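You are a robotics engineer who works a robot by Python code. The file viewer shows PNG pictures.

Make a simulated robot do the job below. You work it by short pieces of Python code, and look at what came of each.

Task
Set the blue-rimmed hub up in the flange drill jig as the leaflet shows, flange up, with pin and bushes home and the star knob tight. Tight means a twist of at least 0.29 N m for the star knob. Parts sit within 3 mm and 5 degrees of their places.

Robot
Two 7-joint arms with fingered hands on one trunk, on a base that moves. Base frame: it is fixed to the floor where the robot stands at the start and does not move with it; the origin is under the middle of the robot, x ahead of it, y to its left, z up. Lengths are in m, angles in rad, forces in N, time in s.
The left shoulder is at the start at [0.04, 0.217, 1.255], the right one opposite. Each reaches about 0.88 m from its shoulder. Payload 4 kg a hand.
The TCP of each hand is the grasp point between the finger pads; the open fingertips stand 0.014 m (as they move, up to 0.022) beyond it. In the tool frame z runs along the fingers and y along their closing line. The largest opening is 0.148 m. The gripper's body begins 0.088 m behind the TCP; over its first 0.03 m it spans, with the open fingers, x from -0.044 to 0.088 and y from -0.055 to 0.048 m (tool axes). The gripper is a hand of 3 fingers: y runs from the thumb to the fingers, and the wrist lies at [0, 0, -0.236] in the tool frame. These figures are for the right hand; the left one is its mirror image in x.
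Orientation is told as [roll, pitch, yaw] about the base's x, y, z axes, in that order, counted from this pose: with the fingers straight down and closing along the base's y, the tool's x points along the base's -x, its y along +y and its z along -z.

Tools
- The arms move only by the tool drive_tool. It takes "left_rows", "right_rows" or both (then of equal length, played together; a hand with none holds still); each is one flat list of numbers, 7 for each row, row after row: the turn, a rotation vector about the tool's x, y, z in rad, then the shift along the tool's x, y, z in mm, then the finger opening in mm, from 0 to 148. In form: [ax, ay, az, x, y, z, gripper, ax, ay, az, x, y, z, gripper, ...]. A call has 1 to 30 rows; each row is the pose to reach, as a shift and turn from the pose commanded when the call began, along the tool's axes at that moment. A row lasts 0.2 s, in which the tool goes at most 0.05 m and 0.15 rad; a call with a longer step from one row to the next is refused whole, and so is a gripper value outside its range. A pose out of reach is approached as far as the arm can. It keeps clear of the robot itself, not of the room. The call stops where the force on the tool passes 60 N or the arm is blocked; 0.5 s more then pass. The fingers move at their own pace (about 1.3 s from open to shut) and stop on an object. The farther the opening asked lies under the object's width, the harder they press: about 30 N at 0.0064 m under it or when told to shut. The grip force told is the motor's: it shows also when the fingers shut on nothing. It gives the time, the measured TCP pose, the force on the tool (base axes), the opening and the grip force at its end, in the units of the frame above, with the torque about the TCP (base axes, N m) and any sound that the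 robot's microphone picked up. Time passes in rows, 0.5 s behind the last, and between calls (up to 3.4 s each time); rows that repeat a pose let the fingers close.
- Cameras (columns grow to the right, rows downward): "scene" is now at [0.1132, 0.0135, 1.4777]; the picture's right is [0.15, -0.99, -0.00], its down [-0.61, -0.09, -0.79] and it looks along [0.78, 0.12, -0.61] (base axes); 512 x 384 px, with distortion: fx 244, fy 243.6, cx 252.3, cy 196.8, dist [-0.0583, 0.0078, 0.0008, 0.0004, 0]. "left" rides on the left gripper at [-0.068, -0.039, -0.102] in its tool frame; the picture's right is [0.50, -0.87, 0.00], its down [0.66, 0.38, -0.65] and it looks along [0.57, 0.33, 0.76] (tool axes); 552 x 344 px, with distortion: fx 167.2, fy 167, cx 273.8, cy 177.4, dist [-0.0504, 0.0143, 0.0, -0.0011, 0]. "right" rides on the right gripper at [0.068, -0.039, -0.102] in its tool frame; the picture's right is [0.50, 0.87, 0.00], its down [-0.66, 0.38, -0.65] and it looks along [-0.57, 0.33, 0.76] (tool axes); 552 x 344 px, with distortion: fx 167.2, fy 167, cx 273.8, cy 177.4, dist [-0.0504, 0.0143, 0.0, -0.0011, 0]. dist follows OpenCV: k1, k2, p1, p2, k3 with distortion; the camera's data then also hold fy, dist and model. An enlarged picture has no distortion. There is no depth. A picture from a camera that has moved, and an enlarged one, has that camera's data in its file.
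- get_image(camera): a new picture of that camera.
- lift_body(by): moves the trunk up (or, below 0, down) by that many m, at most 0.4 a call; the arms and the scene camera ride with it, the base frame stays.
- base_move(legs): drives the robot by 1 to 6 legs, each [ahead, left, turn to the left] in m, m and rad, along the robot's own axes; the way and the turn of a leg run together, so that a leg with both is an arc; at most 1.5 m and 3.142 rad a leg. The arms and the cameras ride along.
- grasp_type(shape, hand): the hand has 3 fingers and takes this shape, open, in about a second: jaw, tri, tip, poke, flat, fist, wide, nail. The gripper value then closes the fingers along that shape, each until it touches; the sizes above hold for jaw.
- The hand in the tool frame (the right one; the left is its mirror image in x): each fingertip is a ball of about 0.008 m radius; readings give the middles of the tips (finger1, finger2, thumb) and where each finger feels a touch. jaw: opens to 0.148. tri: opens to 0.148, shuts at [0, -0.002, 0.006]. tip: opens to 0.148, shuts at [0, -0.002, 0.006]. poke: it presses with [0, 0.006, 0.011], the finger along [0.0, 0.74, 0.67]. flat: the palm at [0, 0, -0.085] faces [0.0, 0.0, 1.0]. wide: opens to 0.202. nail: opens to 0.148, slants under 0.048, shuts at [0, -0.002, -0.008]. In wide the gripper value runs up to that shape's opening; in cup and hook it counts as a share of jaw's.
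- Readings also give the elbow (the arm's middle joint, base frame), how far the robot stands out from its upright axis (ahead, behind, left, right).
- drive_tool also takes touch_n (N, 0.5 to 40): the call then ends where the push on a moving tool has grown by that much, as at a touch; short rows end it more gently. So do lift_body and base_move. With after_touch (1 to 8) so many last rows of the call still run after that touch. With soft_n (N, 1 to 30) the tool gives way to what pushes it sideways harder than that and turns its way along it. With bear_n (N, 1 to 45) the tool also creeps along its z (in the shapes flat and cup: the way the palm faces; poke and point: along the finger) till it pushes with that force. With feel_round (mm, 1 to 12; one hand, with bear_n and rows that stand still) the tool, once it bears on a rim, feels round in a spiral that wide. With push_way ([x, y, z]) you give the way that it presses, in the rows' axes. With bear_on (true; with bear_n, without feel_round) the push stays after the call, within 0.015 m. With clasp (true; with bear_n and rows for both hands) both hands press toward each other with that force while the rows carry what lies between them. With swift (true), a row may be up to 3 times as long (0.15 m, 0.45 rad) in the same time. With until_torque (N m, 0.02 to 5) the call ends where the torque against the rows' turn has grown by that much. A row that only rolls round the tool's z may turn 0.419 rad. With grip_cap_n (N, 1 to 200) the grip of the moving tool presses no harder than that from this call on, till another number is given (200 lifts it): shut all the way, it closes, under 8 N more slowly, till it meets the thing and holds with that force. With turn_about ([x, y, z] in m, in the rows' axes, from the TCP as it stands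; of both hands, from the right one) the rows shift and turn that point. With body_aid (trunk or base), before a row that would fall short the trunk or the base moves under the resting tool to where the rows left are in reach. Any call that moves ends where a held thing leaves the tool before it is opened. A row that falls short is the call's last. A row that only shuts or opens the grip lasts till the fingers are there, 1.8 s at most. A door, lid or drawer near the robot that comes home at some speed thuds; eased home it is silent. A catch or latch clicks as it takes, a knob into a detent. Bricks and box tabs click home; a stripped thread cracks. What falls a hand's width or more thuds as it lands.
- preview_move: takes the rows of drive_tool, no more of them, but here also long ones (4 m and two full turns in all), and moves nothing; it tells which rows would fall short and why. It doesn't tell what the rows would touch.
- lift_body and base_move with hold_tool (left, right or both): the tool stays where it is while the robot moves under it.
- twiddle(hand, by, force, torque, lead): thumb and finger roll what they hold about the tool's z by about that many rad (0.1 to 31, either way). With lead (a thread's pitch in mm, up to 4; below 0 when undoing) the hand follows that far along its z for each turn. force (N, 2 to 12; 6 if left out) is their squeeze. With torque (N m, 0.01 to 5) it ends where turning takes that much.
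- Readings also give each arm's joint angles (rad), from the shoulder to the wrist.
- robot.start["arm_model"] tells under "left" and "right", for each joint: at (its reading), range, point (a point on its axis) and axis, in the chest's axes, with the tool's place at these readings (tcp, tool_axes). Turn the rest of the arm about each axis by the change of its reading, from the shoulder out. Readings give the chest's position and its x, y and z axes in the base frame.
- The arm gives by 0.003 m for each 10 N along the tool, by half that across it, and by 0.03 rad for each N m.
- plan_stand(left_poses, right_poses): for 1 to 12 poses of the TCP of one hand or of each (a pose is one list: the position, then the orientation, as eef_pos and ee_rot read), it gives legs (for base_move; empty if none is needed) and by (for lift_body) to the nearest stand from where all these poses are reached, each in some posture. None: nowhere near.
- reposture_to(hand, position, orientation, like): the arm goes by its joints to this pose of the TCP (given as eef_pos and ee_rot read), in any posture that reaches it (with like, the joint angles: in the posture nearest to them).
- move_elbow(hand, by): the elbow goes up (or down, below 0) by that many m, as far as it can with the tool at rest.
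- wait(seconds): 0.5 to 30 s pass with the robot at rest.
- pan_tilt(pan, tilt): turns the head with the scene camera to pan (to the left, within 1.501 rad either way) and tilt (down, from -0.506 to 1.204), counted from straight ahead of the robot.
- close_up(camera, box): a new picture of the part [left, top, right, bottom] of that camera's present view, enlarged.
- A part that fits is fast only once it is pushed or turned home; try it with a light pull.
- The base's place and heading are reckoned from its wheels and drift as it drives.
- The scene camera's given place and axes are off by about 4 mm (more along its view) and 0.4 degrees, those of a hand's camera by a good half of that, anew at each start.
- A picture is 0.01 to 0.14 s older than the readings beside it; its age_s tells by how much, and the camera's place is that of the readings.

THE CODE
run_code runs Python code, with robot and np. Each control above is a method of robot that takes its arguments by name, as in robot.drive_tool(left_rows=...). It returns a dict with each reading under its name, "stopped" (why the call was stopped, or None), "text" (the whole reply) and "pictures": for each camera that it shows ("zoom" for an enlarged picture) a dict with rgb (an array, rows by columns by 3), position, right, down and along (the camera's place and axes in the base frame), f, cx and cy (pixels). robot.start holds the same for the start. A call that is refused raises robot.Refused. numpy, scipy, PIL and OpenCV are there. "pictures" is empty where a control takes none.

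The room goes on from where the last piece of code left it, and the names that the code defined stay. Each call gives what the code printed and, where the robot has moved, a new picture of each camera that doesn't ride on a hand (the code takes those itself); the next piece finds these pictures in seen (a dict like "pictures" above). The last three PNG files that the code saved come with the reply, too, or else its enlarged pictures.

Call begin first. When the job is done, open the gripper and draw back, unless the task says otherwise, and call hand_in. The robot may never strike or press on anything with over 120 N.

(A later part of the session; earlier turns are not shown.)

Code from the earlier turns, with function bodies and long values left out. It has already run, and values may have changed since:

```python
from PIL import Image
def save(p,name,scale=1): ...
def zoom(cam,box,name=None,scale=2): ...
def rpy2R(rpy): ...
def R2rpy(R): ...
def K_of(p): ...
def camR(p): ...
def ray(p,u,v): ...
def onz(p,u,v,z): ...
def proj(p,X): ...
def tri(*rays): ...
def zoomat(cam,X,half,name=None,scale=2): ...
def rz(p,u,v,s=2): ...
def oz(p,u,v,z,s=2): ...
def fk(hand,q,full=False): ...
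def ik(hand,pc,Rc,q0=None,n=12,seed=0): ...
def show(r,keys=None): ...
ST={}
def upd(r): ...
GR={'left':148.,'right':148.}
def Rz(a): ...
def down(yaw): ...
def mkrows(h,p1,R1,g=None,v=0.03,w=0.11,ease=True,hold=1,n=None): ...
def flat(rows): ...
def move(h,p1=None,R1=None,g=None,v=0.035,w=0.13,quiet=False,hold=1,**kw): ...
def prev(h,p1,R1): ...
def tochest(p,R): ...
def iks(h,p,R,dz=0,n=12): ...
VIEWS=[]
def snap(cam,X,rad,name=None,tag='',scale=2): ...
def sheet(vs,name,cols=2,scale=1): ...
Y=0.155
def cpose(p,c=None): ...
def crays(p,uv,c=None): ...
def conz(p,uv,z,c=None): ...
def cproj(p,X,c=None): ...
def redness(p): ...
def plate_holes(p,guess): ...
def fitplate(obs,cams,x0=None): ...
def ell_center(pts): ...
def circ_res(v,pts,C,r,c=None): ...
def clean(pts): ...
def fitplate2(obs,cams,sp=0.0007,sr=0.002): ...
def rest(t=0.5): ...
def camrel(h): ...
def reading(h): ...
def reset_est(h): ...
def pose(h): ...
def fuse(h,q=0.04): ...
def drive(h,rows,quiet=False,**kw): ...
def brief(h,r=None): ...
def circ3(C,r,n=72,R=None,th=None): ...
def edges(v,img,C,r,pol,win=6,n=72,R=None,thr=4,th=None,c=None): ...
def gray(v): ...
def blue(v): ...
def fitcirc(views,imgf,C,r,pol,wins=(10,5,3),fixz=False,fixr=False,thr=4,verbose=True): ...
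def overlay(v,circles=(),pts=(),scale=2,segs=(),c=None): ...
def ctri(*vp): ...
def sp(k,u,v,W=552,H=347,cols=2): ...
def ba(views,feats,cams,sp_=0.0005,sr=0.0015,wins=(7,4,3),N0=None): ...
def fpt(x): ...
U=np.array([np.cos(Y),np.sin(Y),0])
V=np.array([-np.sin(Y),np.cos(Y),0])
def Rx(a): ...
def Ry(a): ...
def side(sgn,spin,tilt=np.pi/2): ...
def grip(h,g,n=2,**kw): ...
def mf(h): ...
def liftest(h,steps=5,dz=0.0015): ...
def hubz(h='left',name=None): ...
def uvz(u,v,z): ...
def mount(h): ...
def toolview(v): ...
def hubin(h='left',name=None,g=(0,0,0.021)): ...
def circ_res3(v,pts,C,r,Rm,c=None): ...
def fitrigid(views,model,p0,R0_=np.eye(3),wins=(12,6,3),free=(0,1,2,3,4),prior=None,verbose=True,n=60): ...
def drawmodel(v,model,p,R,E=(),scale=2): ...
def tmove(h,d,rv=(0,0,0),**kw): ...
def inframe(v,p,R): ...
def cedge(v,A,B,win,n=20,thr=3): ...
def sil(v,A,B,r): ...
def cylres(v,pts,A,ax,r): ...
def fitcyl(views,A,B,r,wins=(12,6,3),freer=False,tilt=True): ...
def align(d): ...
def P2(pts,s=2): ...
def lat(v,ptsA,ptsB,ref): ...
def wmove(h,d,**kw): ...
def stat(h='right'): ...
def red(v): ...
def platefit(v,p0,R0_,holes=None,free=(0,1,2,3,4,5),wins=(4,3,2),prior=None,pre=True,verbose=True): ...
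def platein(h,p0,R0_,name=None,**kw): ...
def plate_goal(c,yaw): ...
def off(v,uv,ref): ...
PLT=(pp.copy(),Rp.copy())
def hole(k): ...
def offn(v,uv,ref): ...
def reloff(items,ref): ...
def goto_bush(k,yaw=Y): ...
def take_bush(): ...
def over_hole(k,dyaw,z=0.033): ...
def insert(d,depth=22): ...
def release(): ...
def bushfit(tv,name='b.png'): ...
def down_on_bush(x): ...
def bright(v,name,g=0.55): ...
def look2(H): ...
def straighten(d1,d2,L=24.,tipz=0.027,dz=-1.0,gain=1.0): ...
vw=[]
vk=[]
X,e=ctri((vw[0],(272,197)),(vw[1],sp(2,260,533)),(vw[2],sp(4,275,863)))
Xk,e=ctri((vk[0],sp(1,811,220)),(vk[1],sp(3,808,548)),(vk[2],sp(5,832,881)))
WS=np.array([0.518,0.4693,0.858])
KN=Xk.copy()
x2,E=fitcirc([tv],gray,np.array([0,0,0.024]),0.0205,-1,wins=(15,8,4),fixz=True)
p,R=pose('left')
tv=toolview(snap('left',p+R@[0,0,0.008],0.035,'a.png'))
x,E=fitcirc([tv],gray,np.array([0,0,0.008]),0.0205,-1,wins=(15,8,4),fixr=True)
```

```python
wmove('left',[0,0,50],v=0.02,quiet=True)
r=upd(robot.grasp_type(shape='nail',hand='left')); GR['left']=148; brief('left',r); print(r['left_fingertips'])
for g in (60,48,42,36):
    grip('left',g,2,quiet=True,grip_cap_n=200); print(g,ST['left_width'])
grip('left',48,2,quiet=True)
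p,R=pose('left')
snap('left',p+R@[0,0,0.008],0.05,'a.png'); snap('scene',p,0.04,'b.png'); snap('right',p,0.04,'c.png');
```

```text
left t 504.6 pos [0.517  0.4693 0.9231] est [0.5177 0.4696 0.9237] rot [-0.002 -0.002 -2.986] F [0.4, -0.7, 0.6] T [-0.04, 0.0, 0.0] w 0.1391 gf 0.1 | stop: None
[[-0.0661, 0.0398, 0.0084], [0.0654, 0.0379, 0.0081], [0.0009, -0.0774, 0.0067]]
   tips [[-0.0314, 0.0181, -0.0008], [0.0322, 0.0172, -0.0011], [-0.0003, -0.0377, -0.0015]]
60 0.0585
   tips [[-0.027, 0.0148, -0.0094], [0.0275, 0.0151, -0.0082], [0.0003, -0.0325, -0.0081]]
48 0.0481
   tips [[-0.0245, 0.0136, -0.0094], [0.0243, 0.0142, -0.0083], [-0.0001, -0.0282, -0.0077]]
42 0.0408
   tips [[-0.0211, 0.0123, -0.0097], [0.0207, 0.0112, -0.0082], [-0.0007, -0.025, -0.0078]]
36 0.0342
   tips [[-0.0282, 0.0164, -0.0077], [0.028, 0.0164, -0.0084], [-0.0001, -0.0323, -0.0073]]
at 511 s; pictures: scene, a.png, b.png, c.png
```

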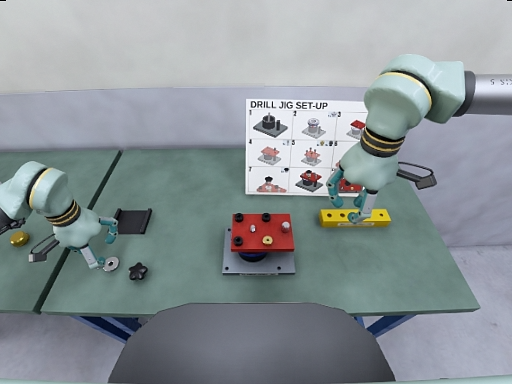

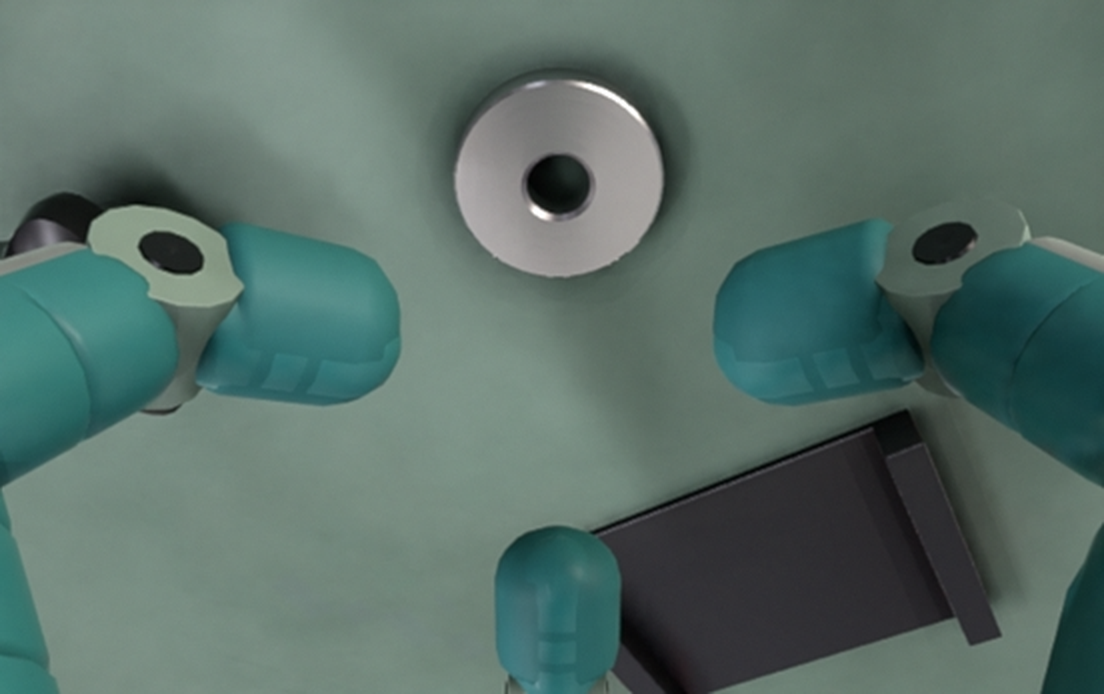

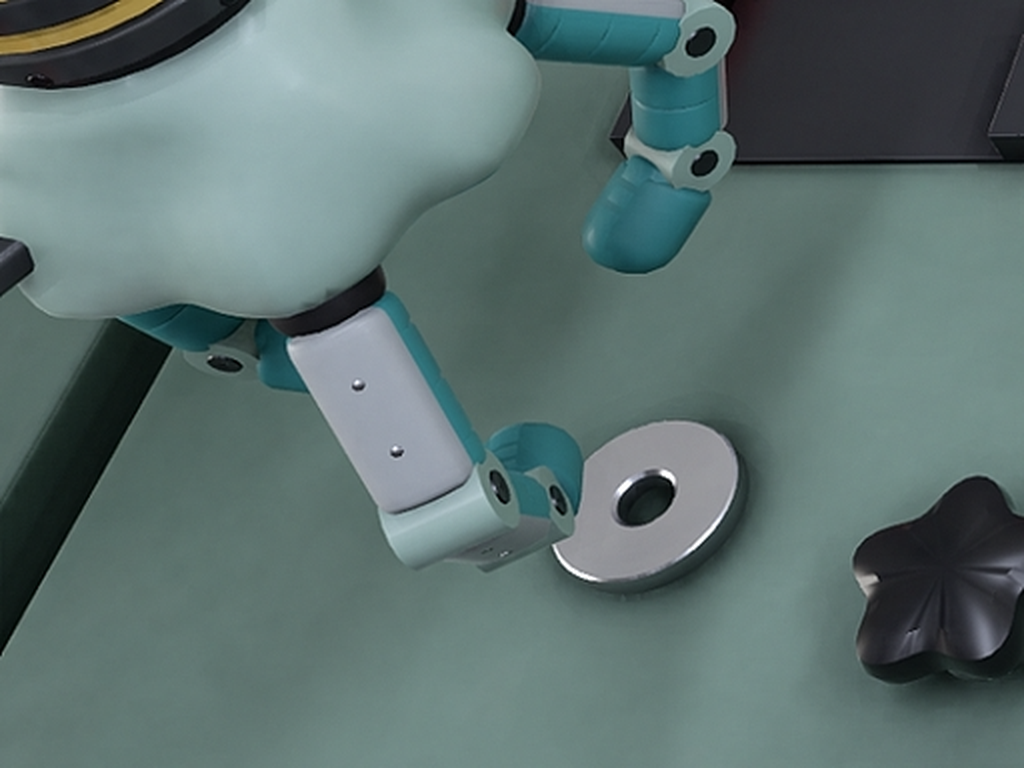

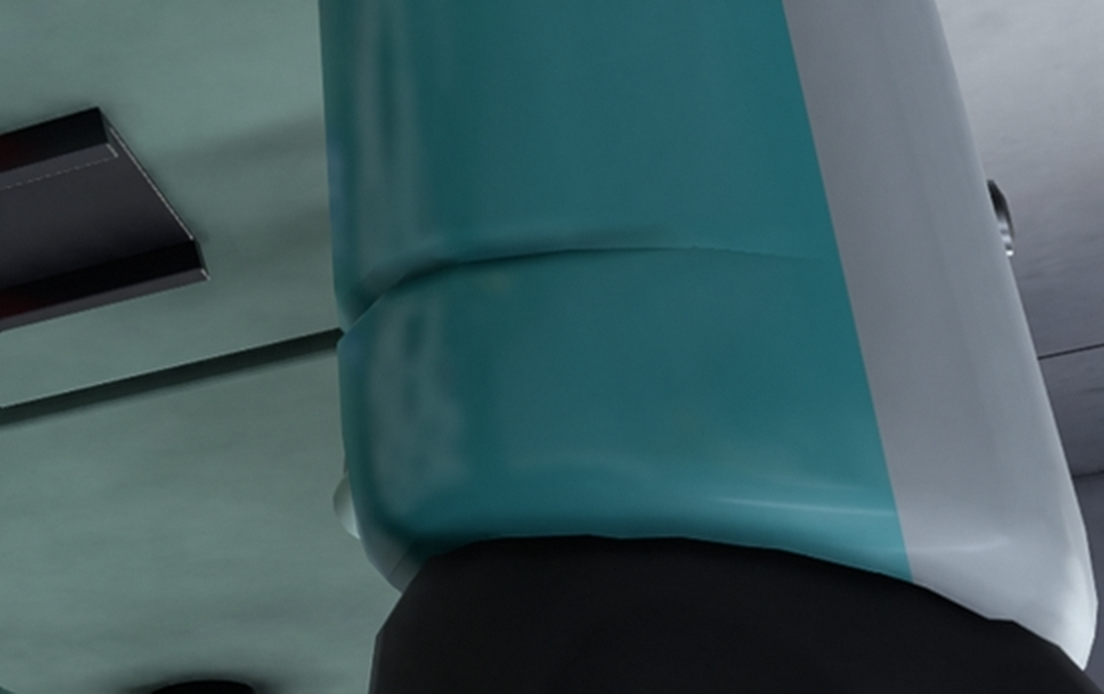

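```python
move('left',np.r_[WS[:2],0.872],down(Y+np.pi),v=0.012,hold=3,quiet=True)
tv=toolview(snap('left',WS,0.035))
x2,E=fitcirc([tv],gray,np.array([0,0,0.015]),0.0205,-1,wins=(15,8,4),fixz=True)
tmove('left',[x2[0]*1000-0.3,x2[1]*1000,6],v=0.003,touch_n=3)
r=tmove('left',[0,0,22],v=0.001,touch_n=3)
snap('left',WS,0.035,'b.png'); print(ST['left_fingertips'])
```

```text
circle [0.0013 0.0002 0.015  0.0211] n [72] med 0.55
left t 513.8 pos [0.5186 0.4689 0.8667] est [0.5187 0.4693 0.8663] rot [-0.002 -0.002 -2.986] F [0.2, 0.1, -1.4] T [0.0, -0.01, -0.05] w 0.0484 gf 0.1 | stop: None
left t 520.0 pos [0.5187 0.4688 0.8495] est [0.5187 0.4688 0.8495] rot [-0.001 -0.002 -2.986] F [0.2, 0.4, 2.7] T [-0.03, -0.02, 0.01] w 0.0483 gf 0.2 | stop: stopped in row 4 (left hand): the force on the tool changed by as much as was asked; the commanded pose now lies on the row's line, as far along as the tool got
   > left_touch: [[-0.0227, 0.0157, 0.0002], [0.024, 0.0138, -0.0006], -]
   > stopped in row 4 (left hand): the force on the tool changed by as much as was asked; the commanded pose now lies on the row's line, as far along as the tool got
[[-0.0282, 0.0164, -0.0077], [0.0264, 0.0159, -0.0081], [-0.0001, -0.0323, -0.0073]]
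at 520 s; pictures: scene, b.png
```

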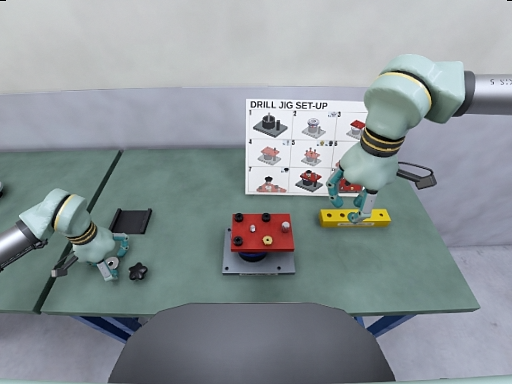

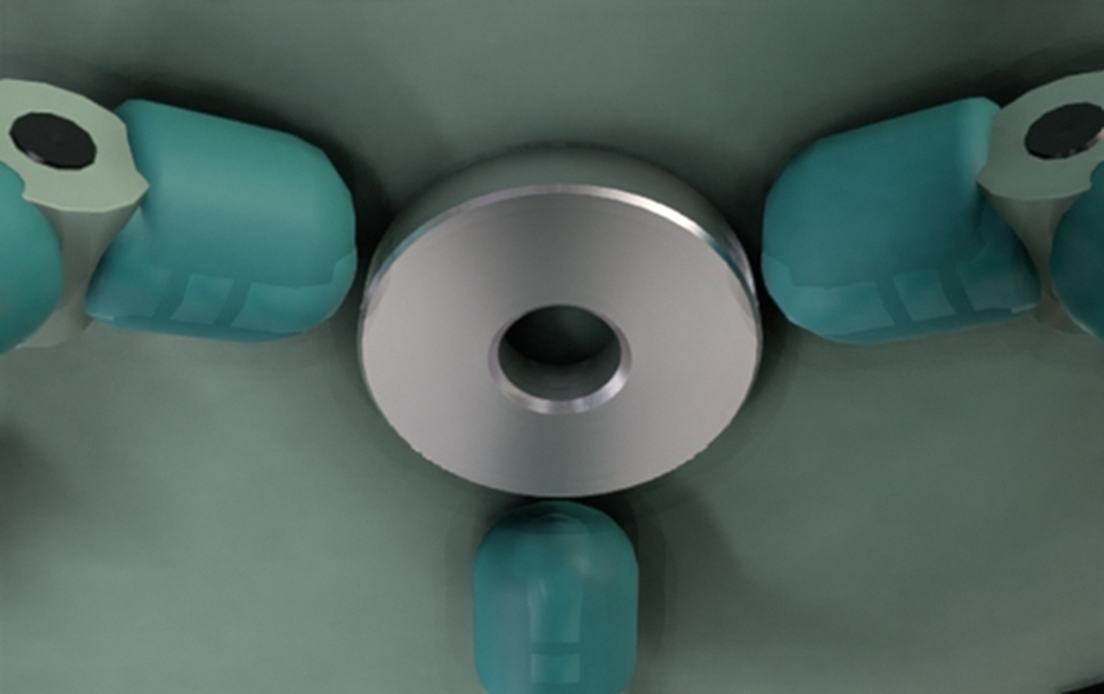

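```python
grip('left',0,6,grip_cap_n=5,bear_n=3)
r=drive('left',[[0,0,0,0,0,-4,0],[0,0,0,0,0,-12,0]]+[[0,0,0,0,0,-12,0]]*6)
p,R=pose('left')
tv=toolview(snap('left',p+R@[0,0,-0.005],0.035,'a.png')); print(ST['left_fingertips'])
x,E=fitcirc([tv],gray,np.array([0,0,-0.007]),0.0205,-1,wins=(15,8,4),fixr=True)
snap('scene',WS,0.04,'b.png');
```

```text
left t 522.4 pos [0.5188 0.4704 0.8495] est [0.5188 0.4704 0.8495] rot [-0.002 -0.002 -2.986] F [-0.5, -0.4, 3.1] T [-0.01, 0.05, 0.0] w 0.0387 gf 4.8 | stop: None
   > left_mean force: [-0.4, 0.32, 3.2]
   > left_touch: [[-0.0174, 0.0109, -0.0069], [0.0176, 0.0104, -0.0075], [0.0004, -0.0229, -0.0062]]
   > right_mean force: [-0.21, -0.36, 0.0]
   tips [[-0.0231, 0.0139, -0.0093], [0.0219, 0.0128, -0.0091], [0.0002, -0.0282, -0.0083]]
left t 524.2 pos [0.5194 0.4692 0.8595] est [0.5191 0.4698 0.8605] rot [-0.002 -0.002 -2.986] F [0.4, 0.3, -0.9] T [-0.01, 0.0, -0.01] w 0.0384 gf 4.4 | stop: None
   > left_mean force: [-0.02, 0.01, -0.73]
   > left_touch: [[-0.0186, 0.0095, -0.0078], [0.0168, 0.0092, -0.0081], [-0.0004, -0.0225, -0.0066]]
   > right_mean force: [0.07, -0.13, -0.13]
[[-0.0228, 0.0133, -0.0088], [0.0219, 0.0128, -0.0091], [0.0002, -0.0282, -0.0083]]
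circle [-0.002  -0.0015 -0.0107  0.0205] n [60] med 1.05
at 524 s; pictures: scene, a.png, b.png
```

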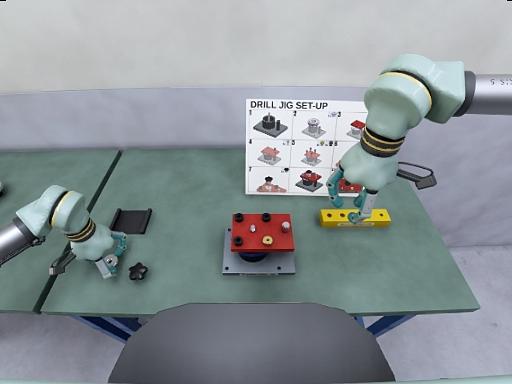

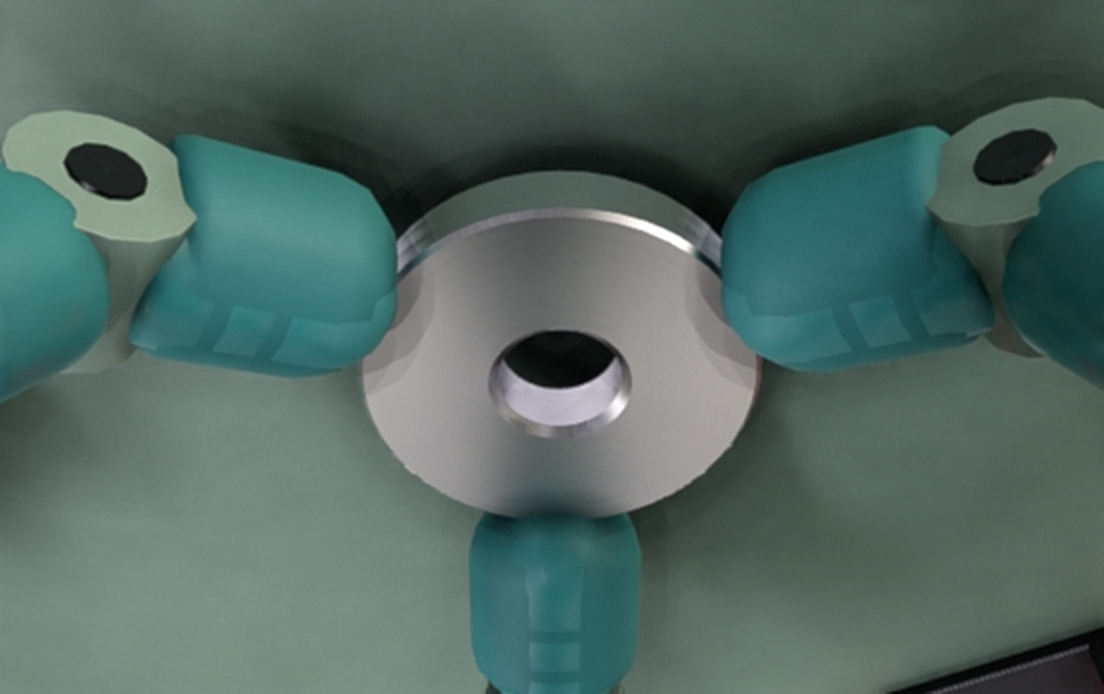

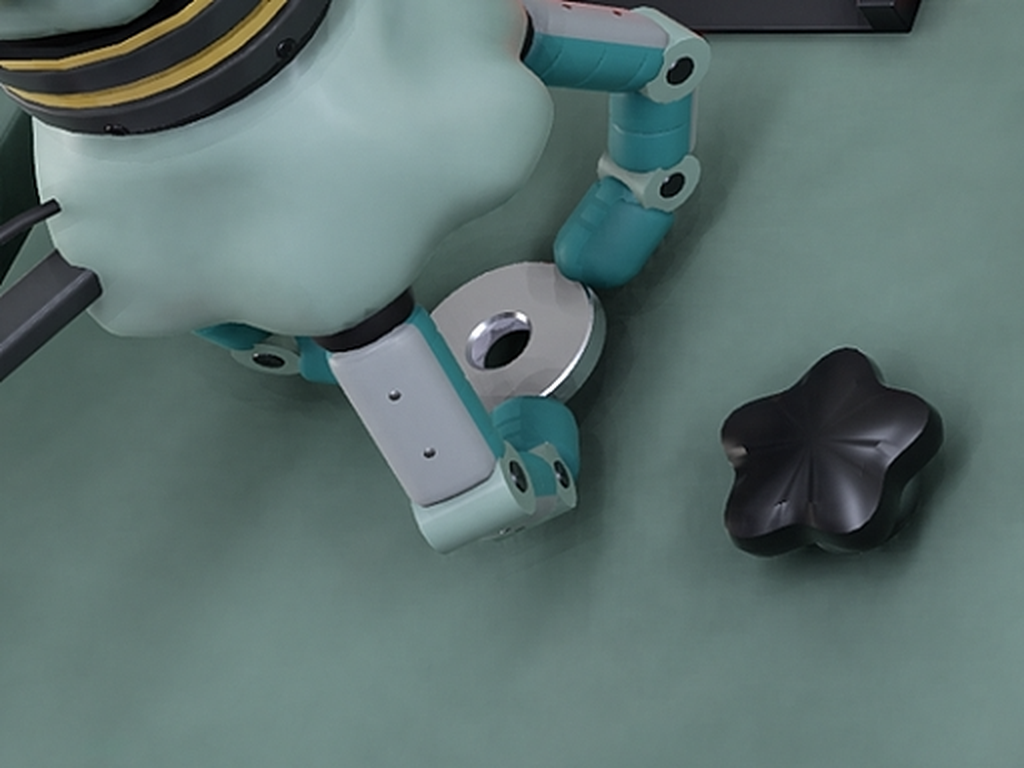

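```python
def washin(name=None):
    p,R=pose('left'); tv=toolview(snap('left',p+R@[0,0,-0.005],0.035,name))
    x,E=fitcirc([tv],gray,np.array([0,-0.0005,-0.008]),0.0074,0,wins=(6,4,3),fixz=True,verbose=False)
    y,E=fitcirc([tv],gray,np.array([0,-0.0005,-0.008]),0.0205,-1,wins=(10,6,3),fixz=True,verbose=False)
    print(x*1000,y*1000,ST['left_width'],ST.get('left_touch')); return tv
washin()
for i in range(2): rest(2); washin()
wmove('left',[0,20,0],v=0.015,quiet=True); wmove('left',[0,-20,0],v=0.015,quiet=True); washin('a.png');
```

```text
[-0.319  -0.3814 -8.      6.5732] [ 0.0125 -0.3451 -8.     21.1587] 0.0384 [[-0.0186, 0.0095, -0.0078], [0.0168, 0.0092, -0.0081], [-0.0004, -0.0225, -0.0066]]
[ 0.5686  0.0408 -8.      7.4828] [-0.0236 -0.3319 -8.     20.9488] 0.0381 [[-0.0179, 0.0096, -0.0077], [0.017, 0.011, -0.0068], [0.0002, -0.022, -0.0065]]
[ 0.7516  0.3343 -8.      7.4614] [ 0.1607 -0.0357 -8.     20.8207] 0.0379 [[-0.0179, 0.0106, -0.0077], [0.0181, 0.0102, -0.007], [-0.0002, -0.0208, -0.007]]
[ 0.6637  0.2106 -8.      7.4571] [ 0.0747 -0.1773 -8.     20.8241] 0.0379 [[-0.0188, 0.011, -0.0081], [0.0175, 0.0096, -0.0062], [0.0002, -0.0212, -0.0076]]
at 530 s; pictures: scene, a.png
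```

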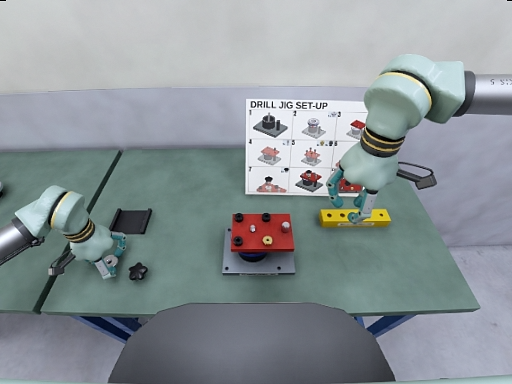

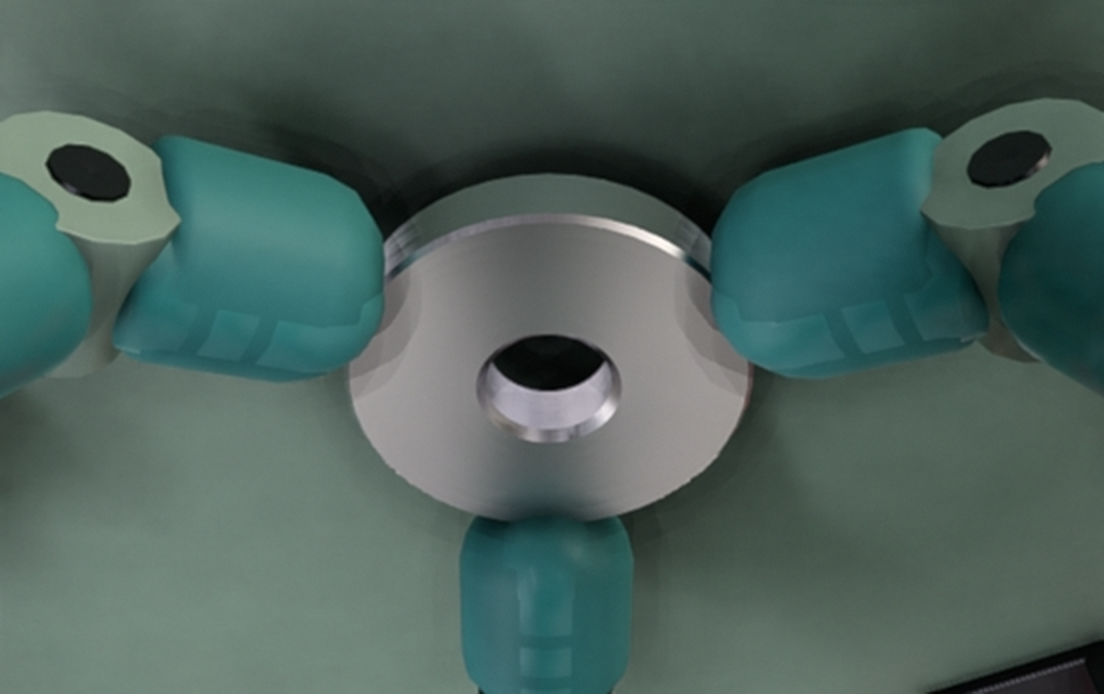

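```python
move('right',uvz(0.62,-0.23,1.05),side(1,0.5,1.15),g=148,quiet=True)
move('left',np.r_[WS[:2]+0.03*U[:2],0.91],down(Y+np.pi),v=0.012,quiet=True)
move('left',uvz(0.63,0.17,0.94),down(Y+np.pi),v=0.02,quiet=True); washin()
move('left',uvz(0.63,0.15,1.005),down(Y+np.pi),v=0.015,quiet=True)
SC=np.r_[PLT[0][:2]+[-0.001,0],0.973]
move('left',SC+[0,0,0.03],down(Y+np.pi),v=0.015,quiet=True)
move('left',SC+[0,0,0.008],down(Y+np.pi),v=0.006,hold=3,touch_n=2)
vl=snap('left',SC,0.035,'a.png'); vr=snap('right',SC,0.03,'b.png'); vs_=snap('scene',SC,0.04,'c.png')
```

```text
left t 539.9 pos [0.597  0.2647 0.9407] est [0.597  0.2647 0.9407] rot [ 0.     0.004 -2.987] F [0.2, 0.3, -0.2] T [-0.01, 0.02, -0.04] w 0.0243 gf 0.0 | stop: stopped in row 16 (left hand): the held thing left the tool; the commanded pose is now the measured one
   > heard: thud
   > stopped in row 16 (left hand): the held thing left the tool; the commanded pose is now the measured one
[-0.9147 -1.2157 -8.      6.1753] [-7.9629 13.0419 -8.      4.4698] 0.0243 [[-0.0177, 0.0107, -0.0066], [0.017, 0.0103, -0.0077], [0.0001, -0.0213, -0.0071]]
left t 548.3 pos [0.6187 0.0958 0.9813] est [0.6187 0.095  0.9811] rot [-0.002 -0.004 -2.985] F [0.4, -0.6, 0.3] T [0.01, 0.01, -0.01] w 0.0002 gf 5.0 | stop: None
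   > left_mean force: [0.43, -0.08, 0.0]
   > right_mean force: [0.45, -0.32, 0.05]
at 548 s; pictures: scene, a.png, b.png, c.png
```

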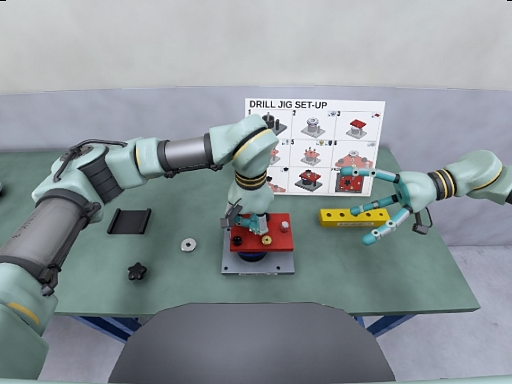

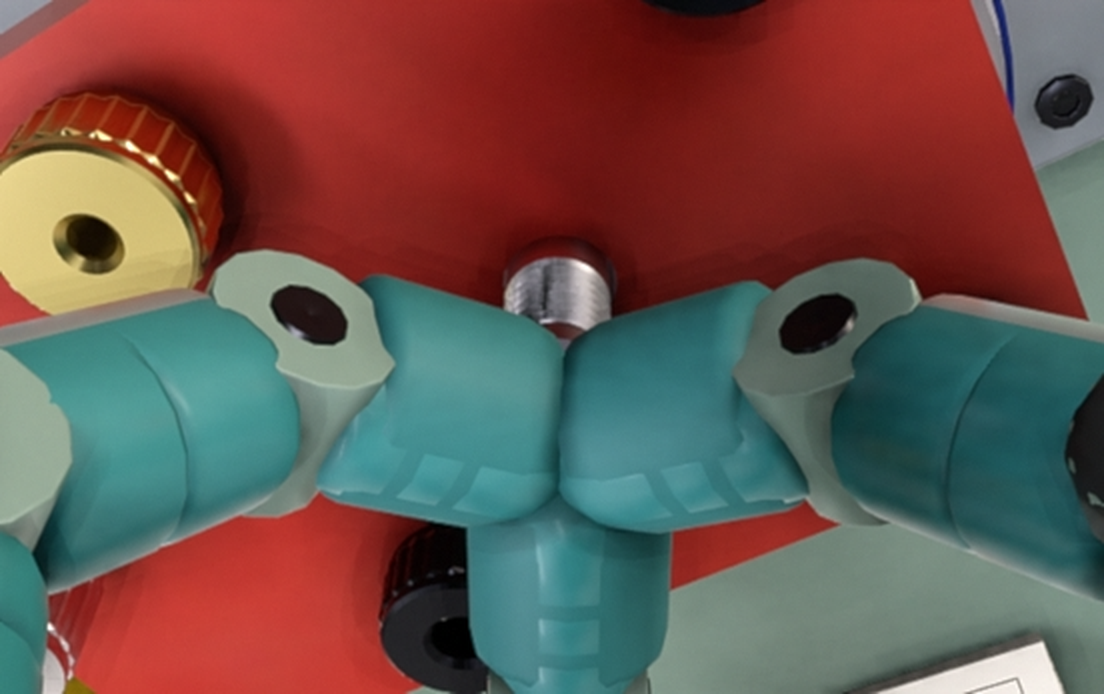

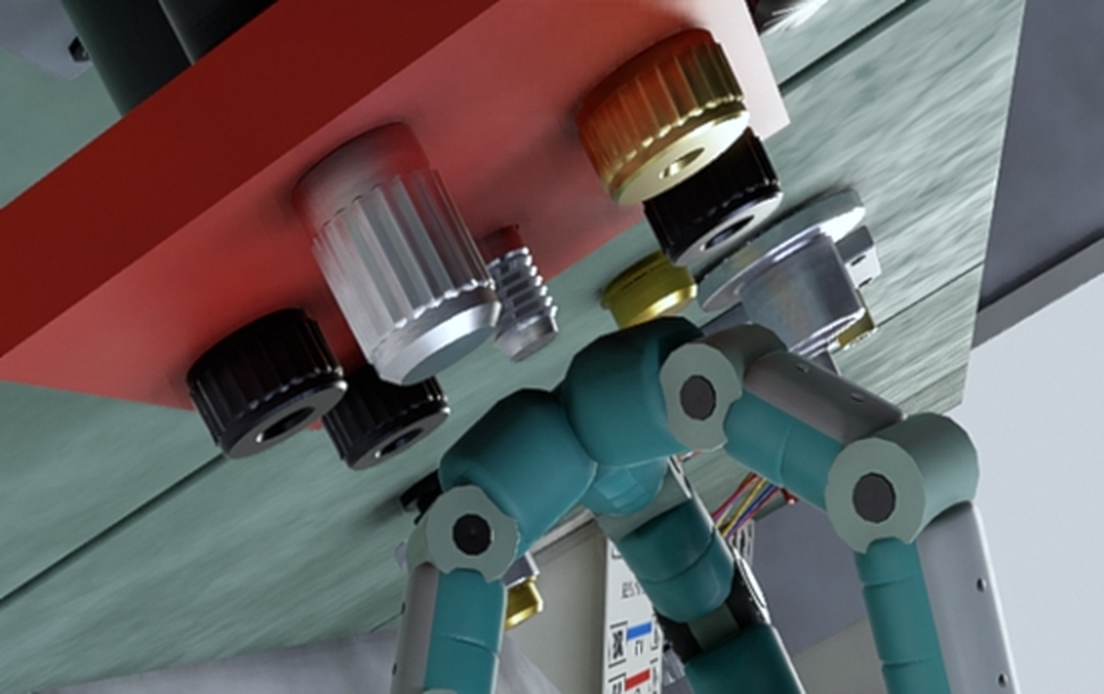

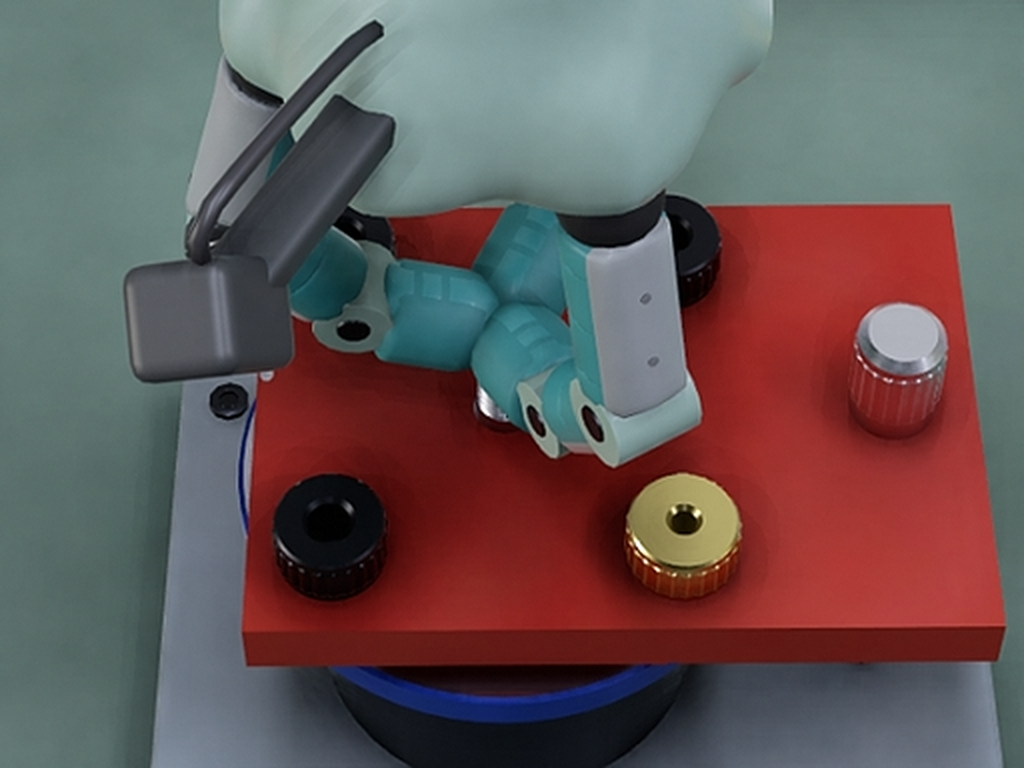

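```python
wmove('left',[0,0,45],v=0.02,quiet=True)
move('left',uvz(0.64,0.18,1.03),down(Y+np.pi),g=148,quiet=True,grip_cap_n=200)
ps=robot.get_image(camera='scene')['pictures']['scene']; W0=onz(ps,188,245,0.857)-[0.004,0.002,0]; print(W0,W0@U,W0@V)
RS=uvz(0.725,0.385,0.865)
vw=[];vq=[]
for p,yaw in [(uvz(0.66,0.24,0.95),np.pi),(uvz(0.67,0.26,0.95),1.8),(uvz(0.68,0.26,0.95),0.3)]:
    move('left',p,down(Y+yaw),hold=2,quiet=True)
    vw.append(snap('left',W0,0.03)); vq.append(snap('left',RS-0.03*V,0.06))
sheet([x for ab in zip(vw,vq) for x in ab],'b.png')
vsc=snap('scene',RS,0.06,'c.png');
```

```text
[0.6059 0.2777 0.857 ] 0.6414869802302277 0.18083601737502714
at 561 s; pictures: scene, b.png, c.png
```

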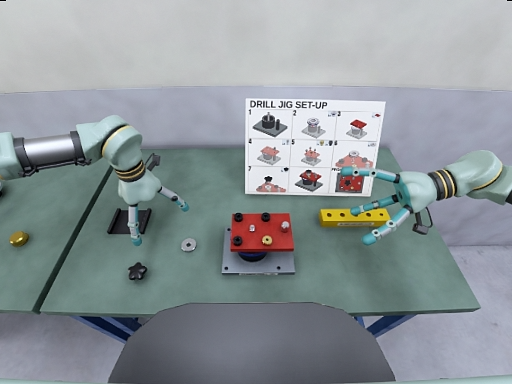

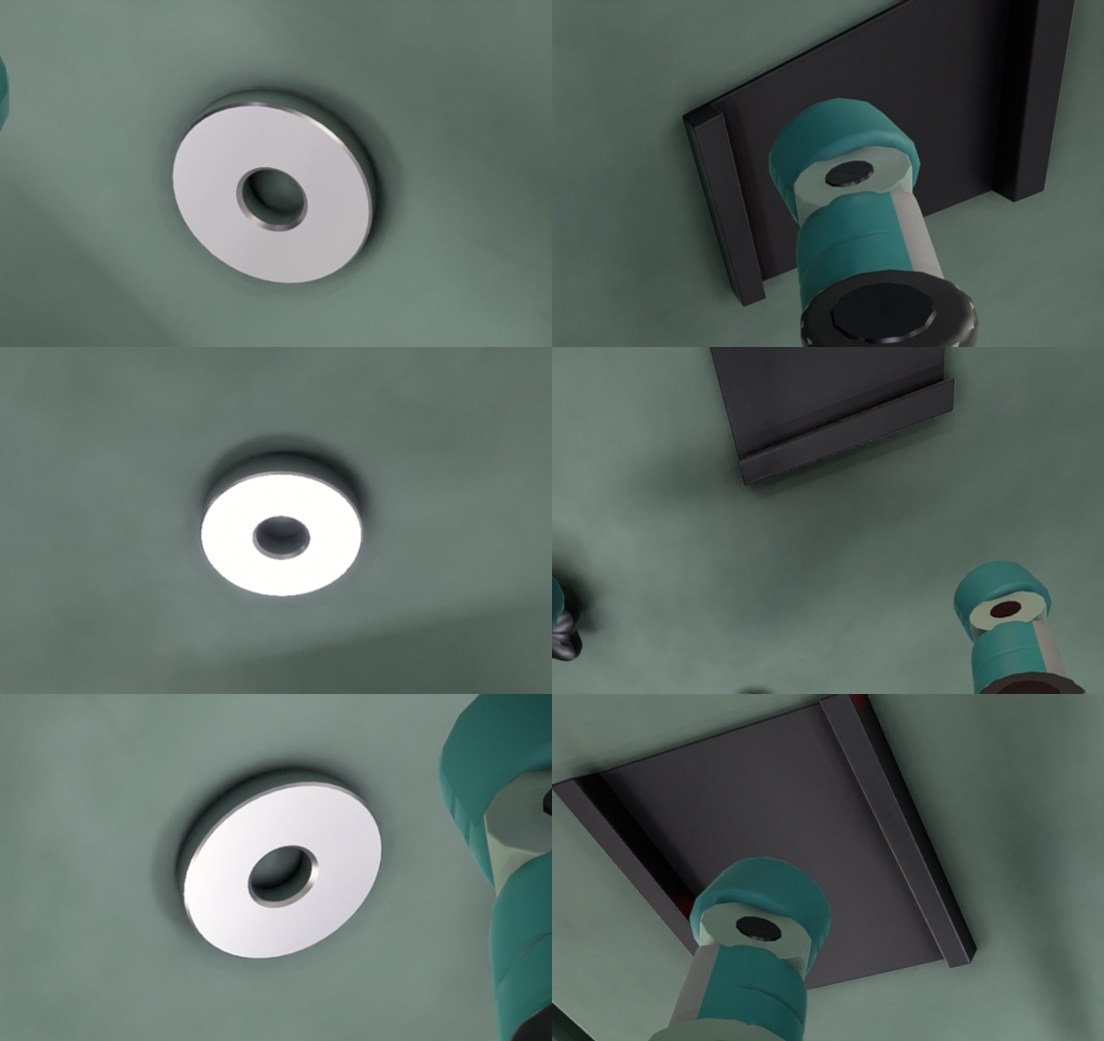

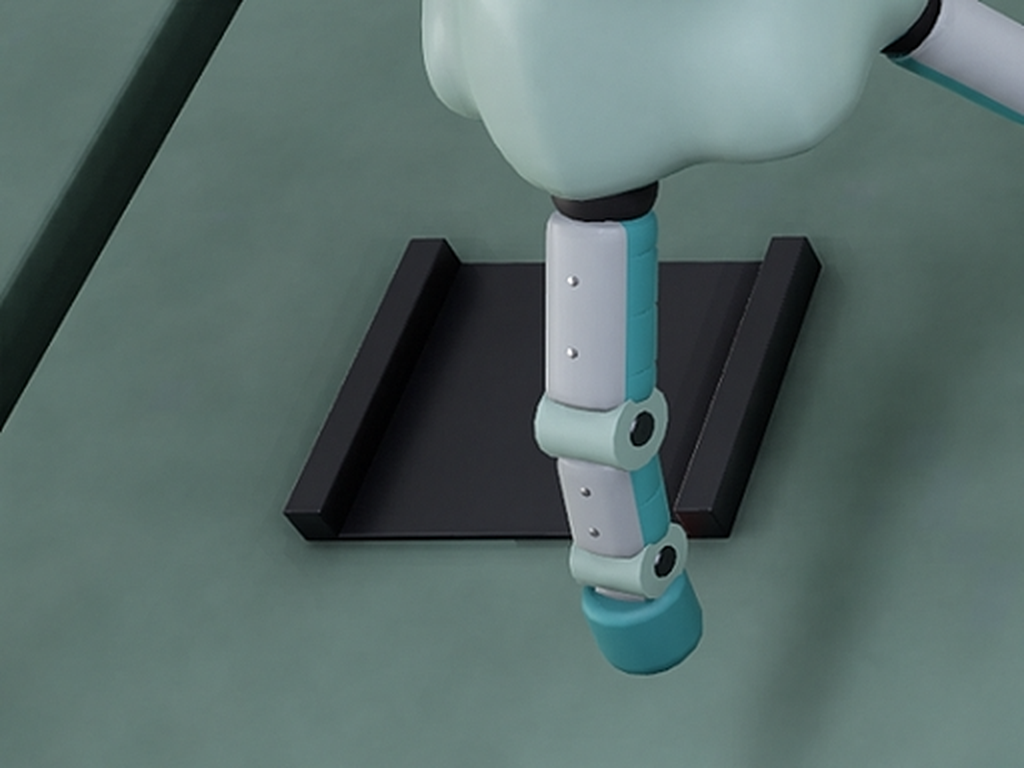

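```python
X,e=ctri((vw[0],(272,199)),(vw[1],sp(2,281,537)),(vw[2],sp(4,283,876))); print(X,e); W0=X
A_,e=ctri((vq[0],sp(1,706,120)),(vq[1],sp(3,741,473)),(vq[2],sp(5,961,965))); print(A_,e,A_@U,A_@V)
B_,e=ctri((vq[0],sp(1,755,302)),(vq[1],sp(3,953,394))); print(B_,e,B_@U,B_@V)
print(np.linalg.norm(conz(vq[1],[sp(3,954,410)],A_[2])-conz(vq[1],[sp(3,953,379)],A_[2])))
```

```text
[0.6074 0.2753 0.8595] [0.0001415069019565771, 0.00014428061222612016, 0.00026380190750101577]
[0.6235 0.426  0.8649] [0.0003881092082103811, 0.0003692630338611492, 0.00014951881856549242] 0.681819832699738 0.32461680180966634
[0.7117 0.4398 0.8652] [0.00019489159846639202, 0.0001948915984665458] 0.7710412850875022 0.32465187516714916
0.009674406326201887
at 561 s; pictures: none, as the robot has not moved
```

```python
RW=down(Y+2.618)
move('left',np.r_[W0[:2],0.93],RW,g=48,quiet=True)
move('left',np.r_[W0[:2],0.872],RW,v=0.012,hold=3,quiet=True)
tv=toolview(snap('left',W0,0.035))
x2,E=fitcirc([tv],gray,np.array([0,0,0.015]),0.0205,-1,wins=(15,8,4),fixz=True)
tmove('left',[x2[0]*1000-0.3,x2[1]*1000,14],v=0.003,touch_n=3,quiet=True)
r=tmove('left',[0,0,13],v=0.001,touch_n=3)
assert r['stopped'] and ST['left_eef_pos'][2]<0.853
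grip('left',0,6,grip_cap_n=5,bear_n=4)
r=drive('left',[[0,0,0,0,0,-4,0],[0,0,0,0,0,-10,0],[0,0,0,0,0,-17,0],[0,0,0,0,0,-22,0],[0,0,0,0,0,-24,0],[0,0,0,0,0,-24,0]])
assert not r['stopped']
RP=uvz(0.694,0.3246,0.865)
r=move('left',RP+[0,0,0.008],RW,v=0.018,quiet=True)
assert not r['stopped']
r=move('left',RP+[0,0,-0.002],RW,v=0.002,touch_n=2)
washin('a.png'); snap('scene',RP,0.04,'b.png');
```

```text
circle [0.001  0.0008 0.015  0.021 ] n [72] med 0.54
left t 573.5 pos [0.6084 0.2736 0.8509] est [0.6084 0.2736 0.8509] rot [0.001 0.001 2.768] F [-0.6, -1.0, 1.0] T [0.0, -0.01, 0.04] w 0.0487 gf 0.1 | stop: stopped in row 15 (left hand): the force on the tool changed by as much as was asked; the commanded pose now lies on the row's line, as far along as the tool got
   > left_touch: [-, [0.0246, 0.0126, 0.0004], -]
   > stopped in row 15 (left hand): the force on the tool changed by as much as was asked; the commanded pose now lies on the row's line, as far along as the tool got
left t 575.5 pos [0.61   0.2744 0.8488] est [0.61   0.2744 0.8488] rot [0.002 0.004 2.774] F [0.0, -0.1, 6.2] T [-0.01, 0.02, 0.02] w 0.039 gf 5.2 | stop: None
   > left_mean force: [0.24, 0.23, 3.72]
   > left_touch: [[-0.0186, 0.0107, -0.0057], [0.0189, 0.0102, -0.0062], [-0.0008, -0.0232, -0.0066]]
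   > right_mean force: [-0.15, -0.14, 0.05]
   tips [[-0.0239, 0.0142, -0.0095], [0.0214, 0.0126, -0.0092], [-0.001, -0.0269, -0.0092]]
left t 576.8 pos [0.6084 0.2732 0.8718] est [0.6091 0.2738 0.8723] rot [0.    0.002 2.776] F [0.1, 0.7, -0.9] T [0.02, 0.01, 0.02] w 0.0384 gf 5.1 | stop: None
   > left_touch: [[-0.0184, 0.0105, -0.0078], [0.0177, 0.0104, -0.0067], [-0.0003, -0.0202, -0.0076]]
left t 582.0 pos [0.6351 0.4266 0.8637] est [0.6351 0.4266 0.8637] rot [0.002 0.001 2.766] F [-0.3, -0.3, 0.1] T [0.01, -0.02, 0.01] w 0.0381 gf 5.1 | stop: stopped in row 8 (left hand): the force on the tool changed by as much as was asked; the commanded pose now lies on the row's line, as far along as the tool got
   > left_touch: [[-0.0183, 0.0109, -0.0079], [0.0166, 0.0092, -0.0083], [0.001, -0.0205, -0.0069]]
   > stopped in row 8 (left hand): the force on the tool changed by as much as was asked; the commanded pose now lies on the row's line, as far along as the tool got
[-0.4057 -0.3772 -8.      6.5796] [ 0.3708  0.317  -8.     20.7248] 0.0381 [[-0.0183, 0.0109, -0.0079], [0.0166, 0.0092, -0.0083], [0.001, -0.0205, -0.0069]]
at 582 s; pictures: scene, a.png, b.png
```

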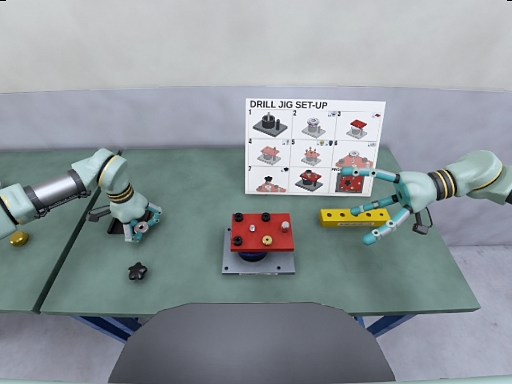

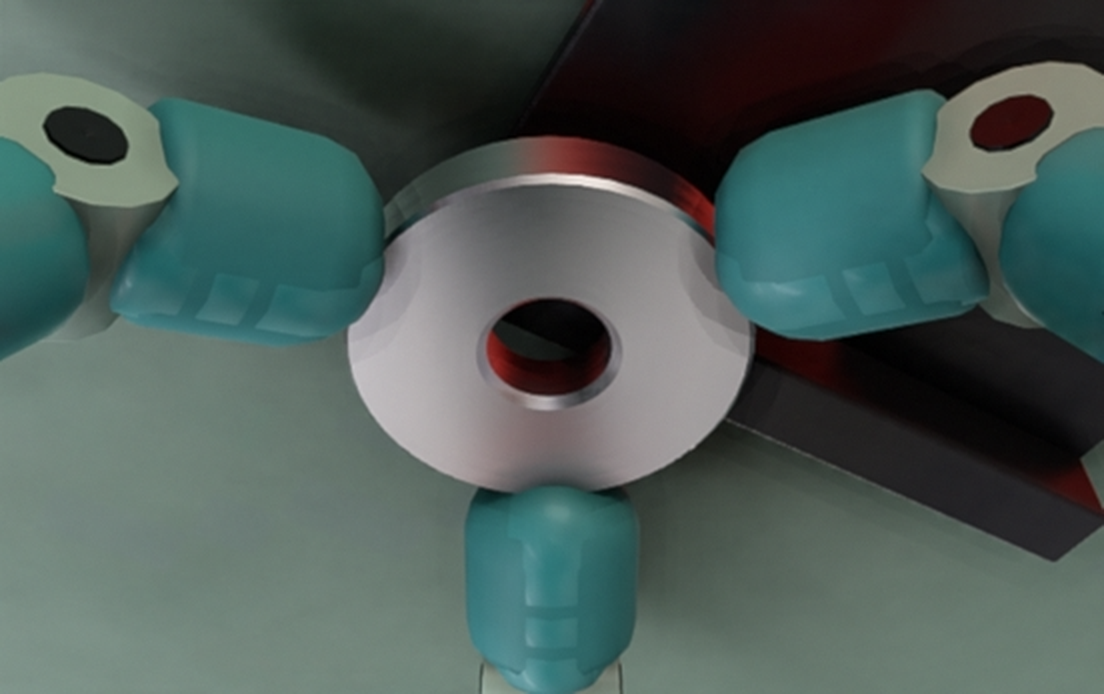

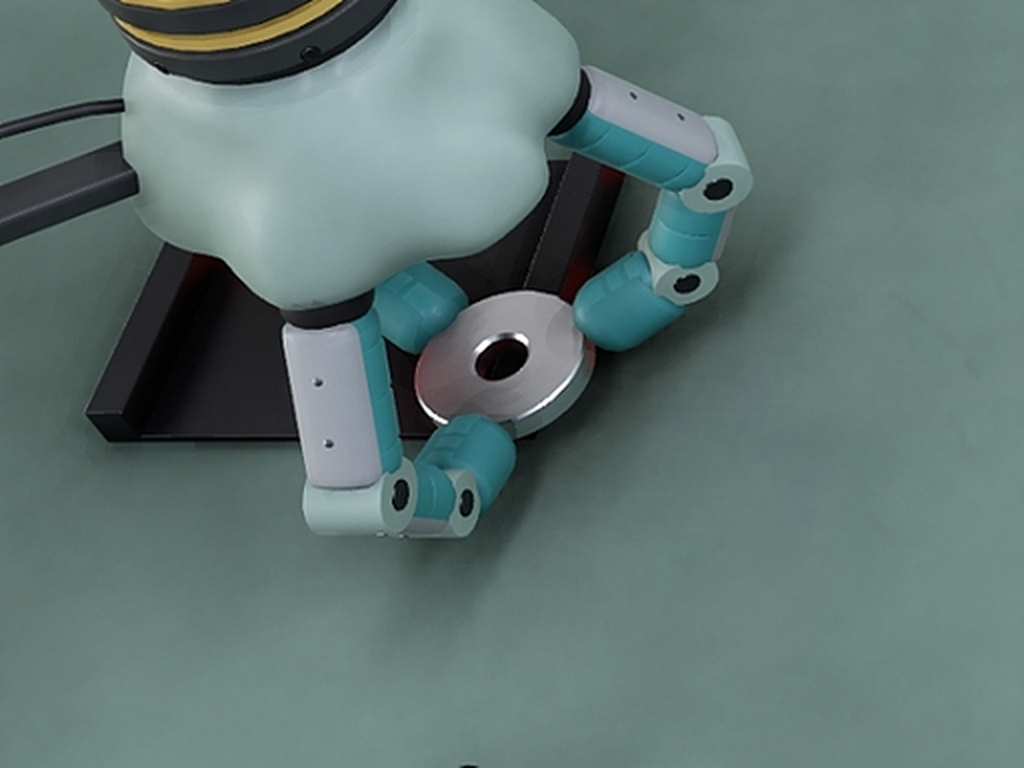

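```python
def washz():
    p,R=pose('left'); tv=toolview(snap('left',p+R@[0,0,-0.008],0.035,'a.png'))
    return tv
grip('left',0,2,grip_cap_n=3,quiet=True)
for i in range(4):
    r=tmove('left',[0,0,1.5],v=0.001,hold=3,quiet=True); print(ST['left_eef_pos'],mf('left'),ST['left_width'],ST['left_fingertips'],ST.get('left_touch'))
    if mf('left')[2]>9 or r['stopped']: break
tv=washz(); snap('scene',RP,0.04,'b.png');
```

```text
tips [[-0.0236, 0.0132, -0.0093], [0.0232, 0.0129, -0.008], [0.0003, -0.0271, -0.008]]
[0.636, 0.4269, 0.8631] [-0.3  -0.04  2.98] 0.0387 [[-0.0236, 0.0132, -0.0093], [0.0228, 0.0126, -0.0084], [0.0003, -0.0271, -0.008]] [[-0.0181, 0.0115, -0.0092], [0.0182, 0.0103, -0.0085], [0.0001, -0.0208, -0.008]]
[0.6339, 0.4284, 0.8621] [0.56 0.91 3.37] 0.0389 [[-0.0236, 0.0132, -0.0093], [0.0228, 0.0126, -0.0084], [0.0003, -0.0271, -0.008]] [[-0.0182, 0.0106, -0.0084], [0.0175, 0.0088, -0.0089], [0.0003, -0.0211, -0.0069]]
[0.635, 0.427, 0.8608] [-0.91  0.65  3.3 ] 0.0389 [[-0.0236, 0.0132, -0.0093], [0.0228, 0.0126, -0.0084], [0.0003, -0.0271, -0.008]] [[-0.0176, 0.0114, -0.0084], [0.018, 0.0098, -0.0078], [0.0004, -0.0205, -0.0081]]
[0.6359, 0.4275, 0.8603] [-0.47  0.88  3.39] 0.0389 [[-0.0236, 0.0132, -0.0093], [0.0228, 0.0126, -0.0084], [0.0003, -0.0271, -0.008]] [[-0.0175, 0.0116, -0.0094], [0.018, 0.0105, -0.0081], [0.0004, -0.021, -0.0076]]
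at 588 s; pictures: scene, a.png, b.png
```

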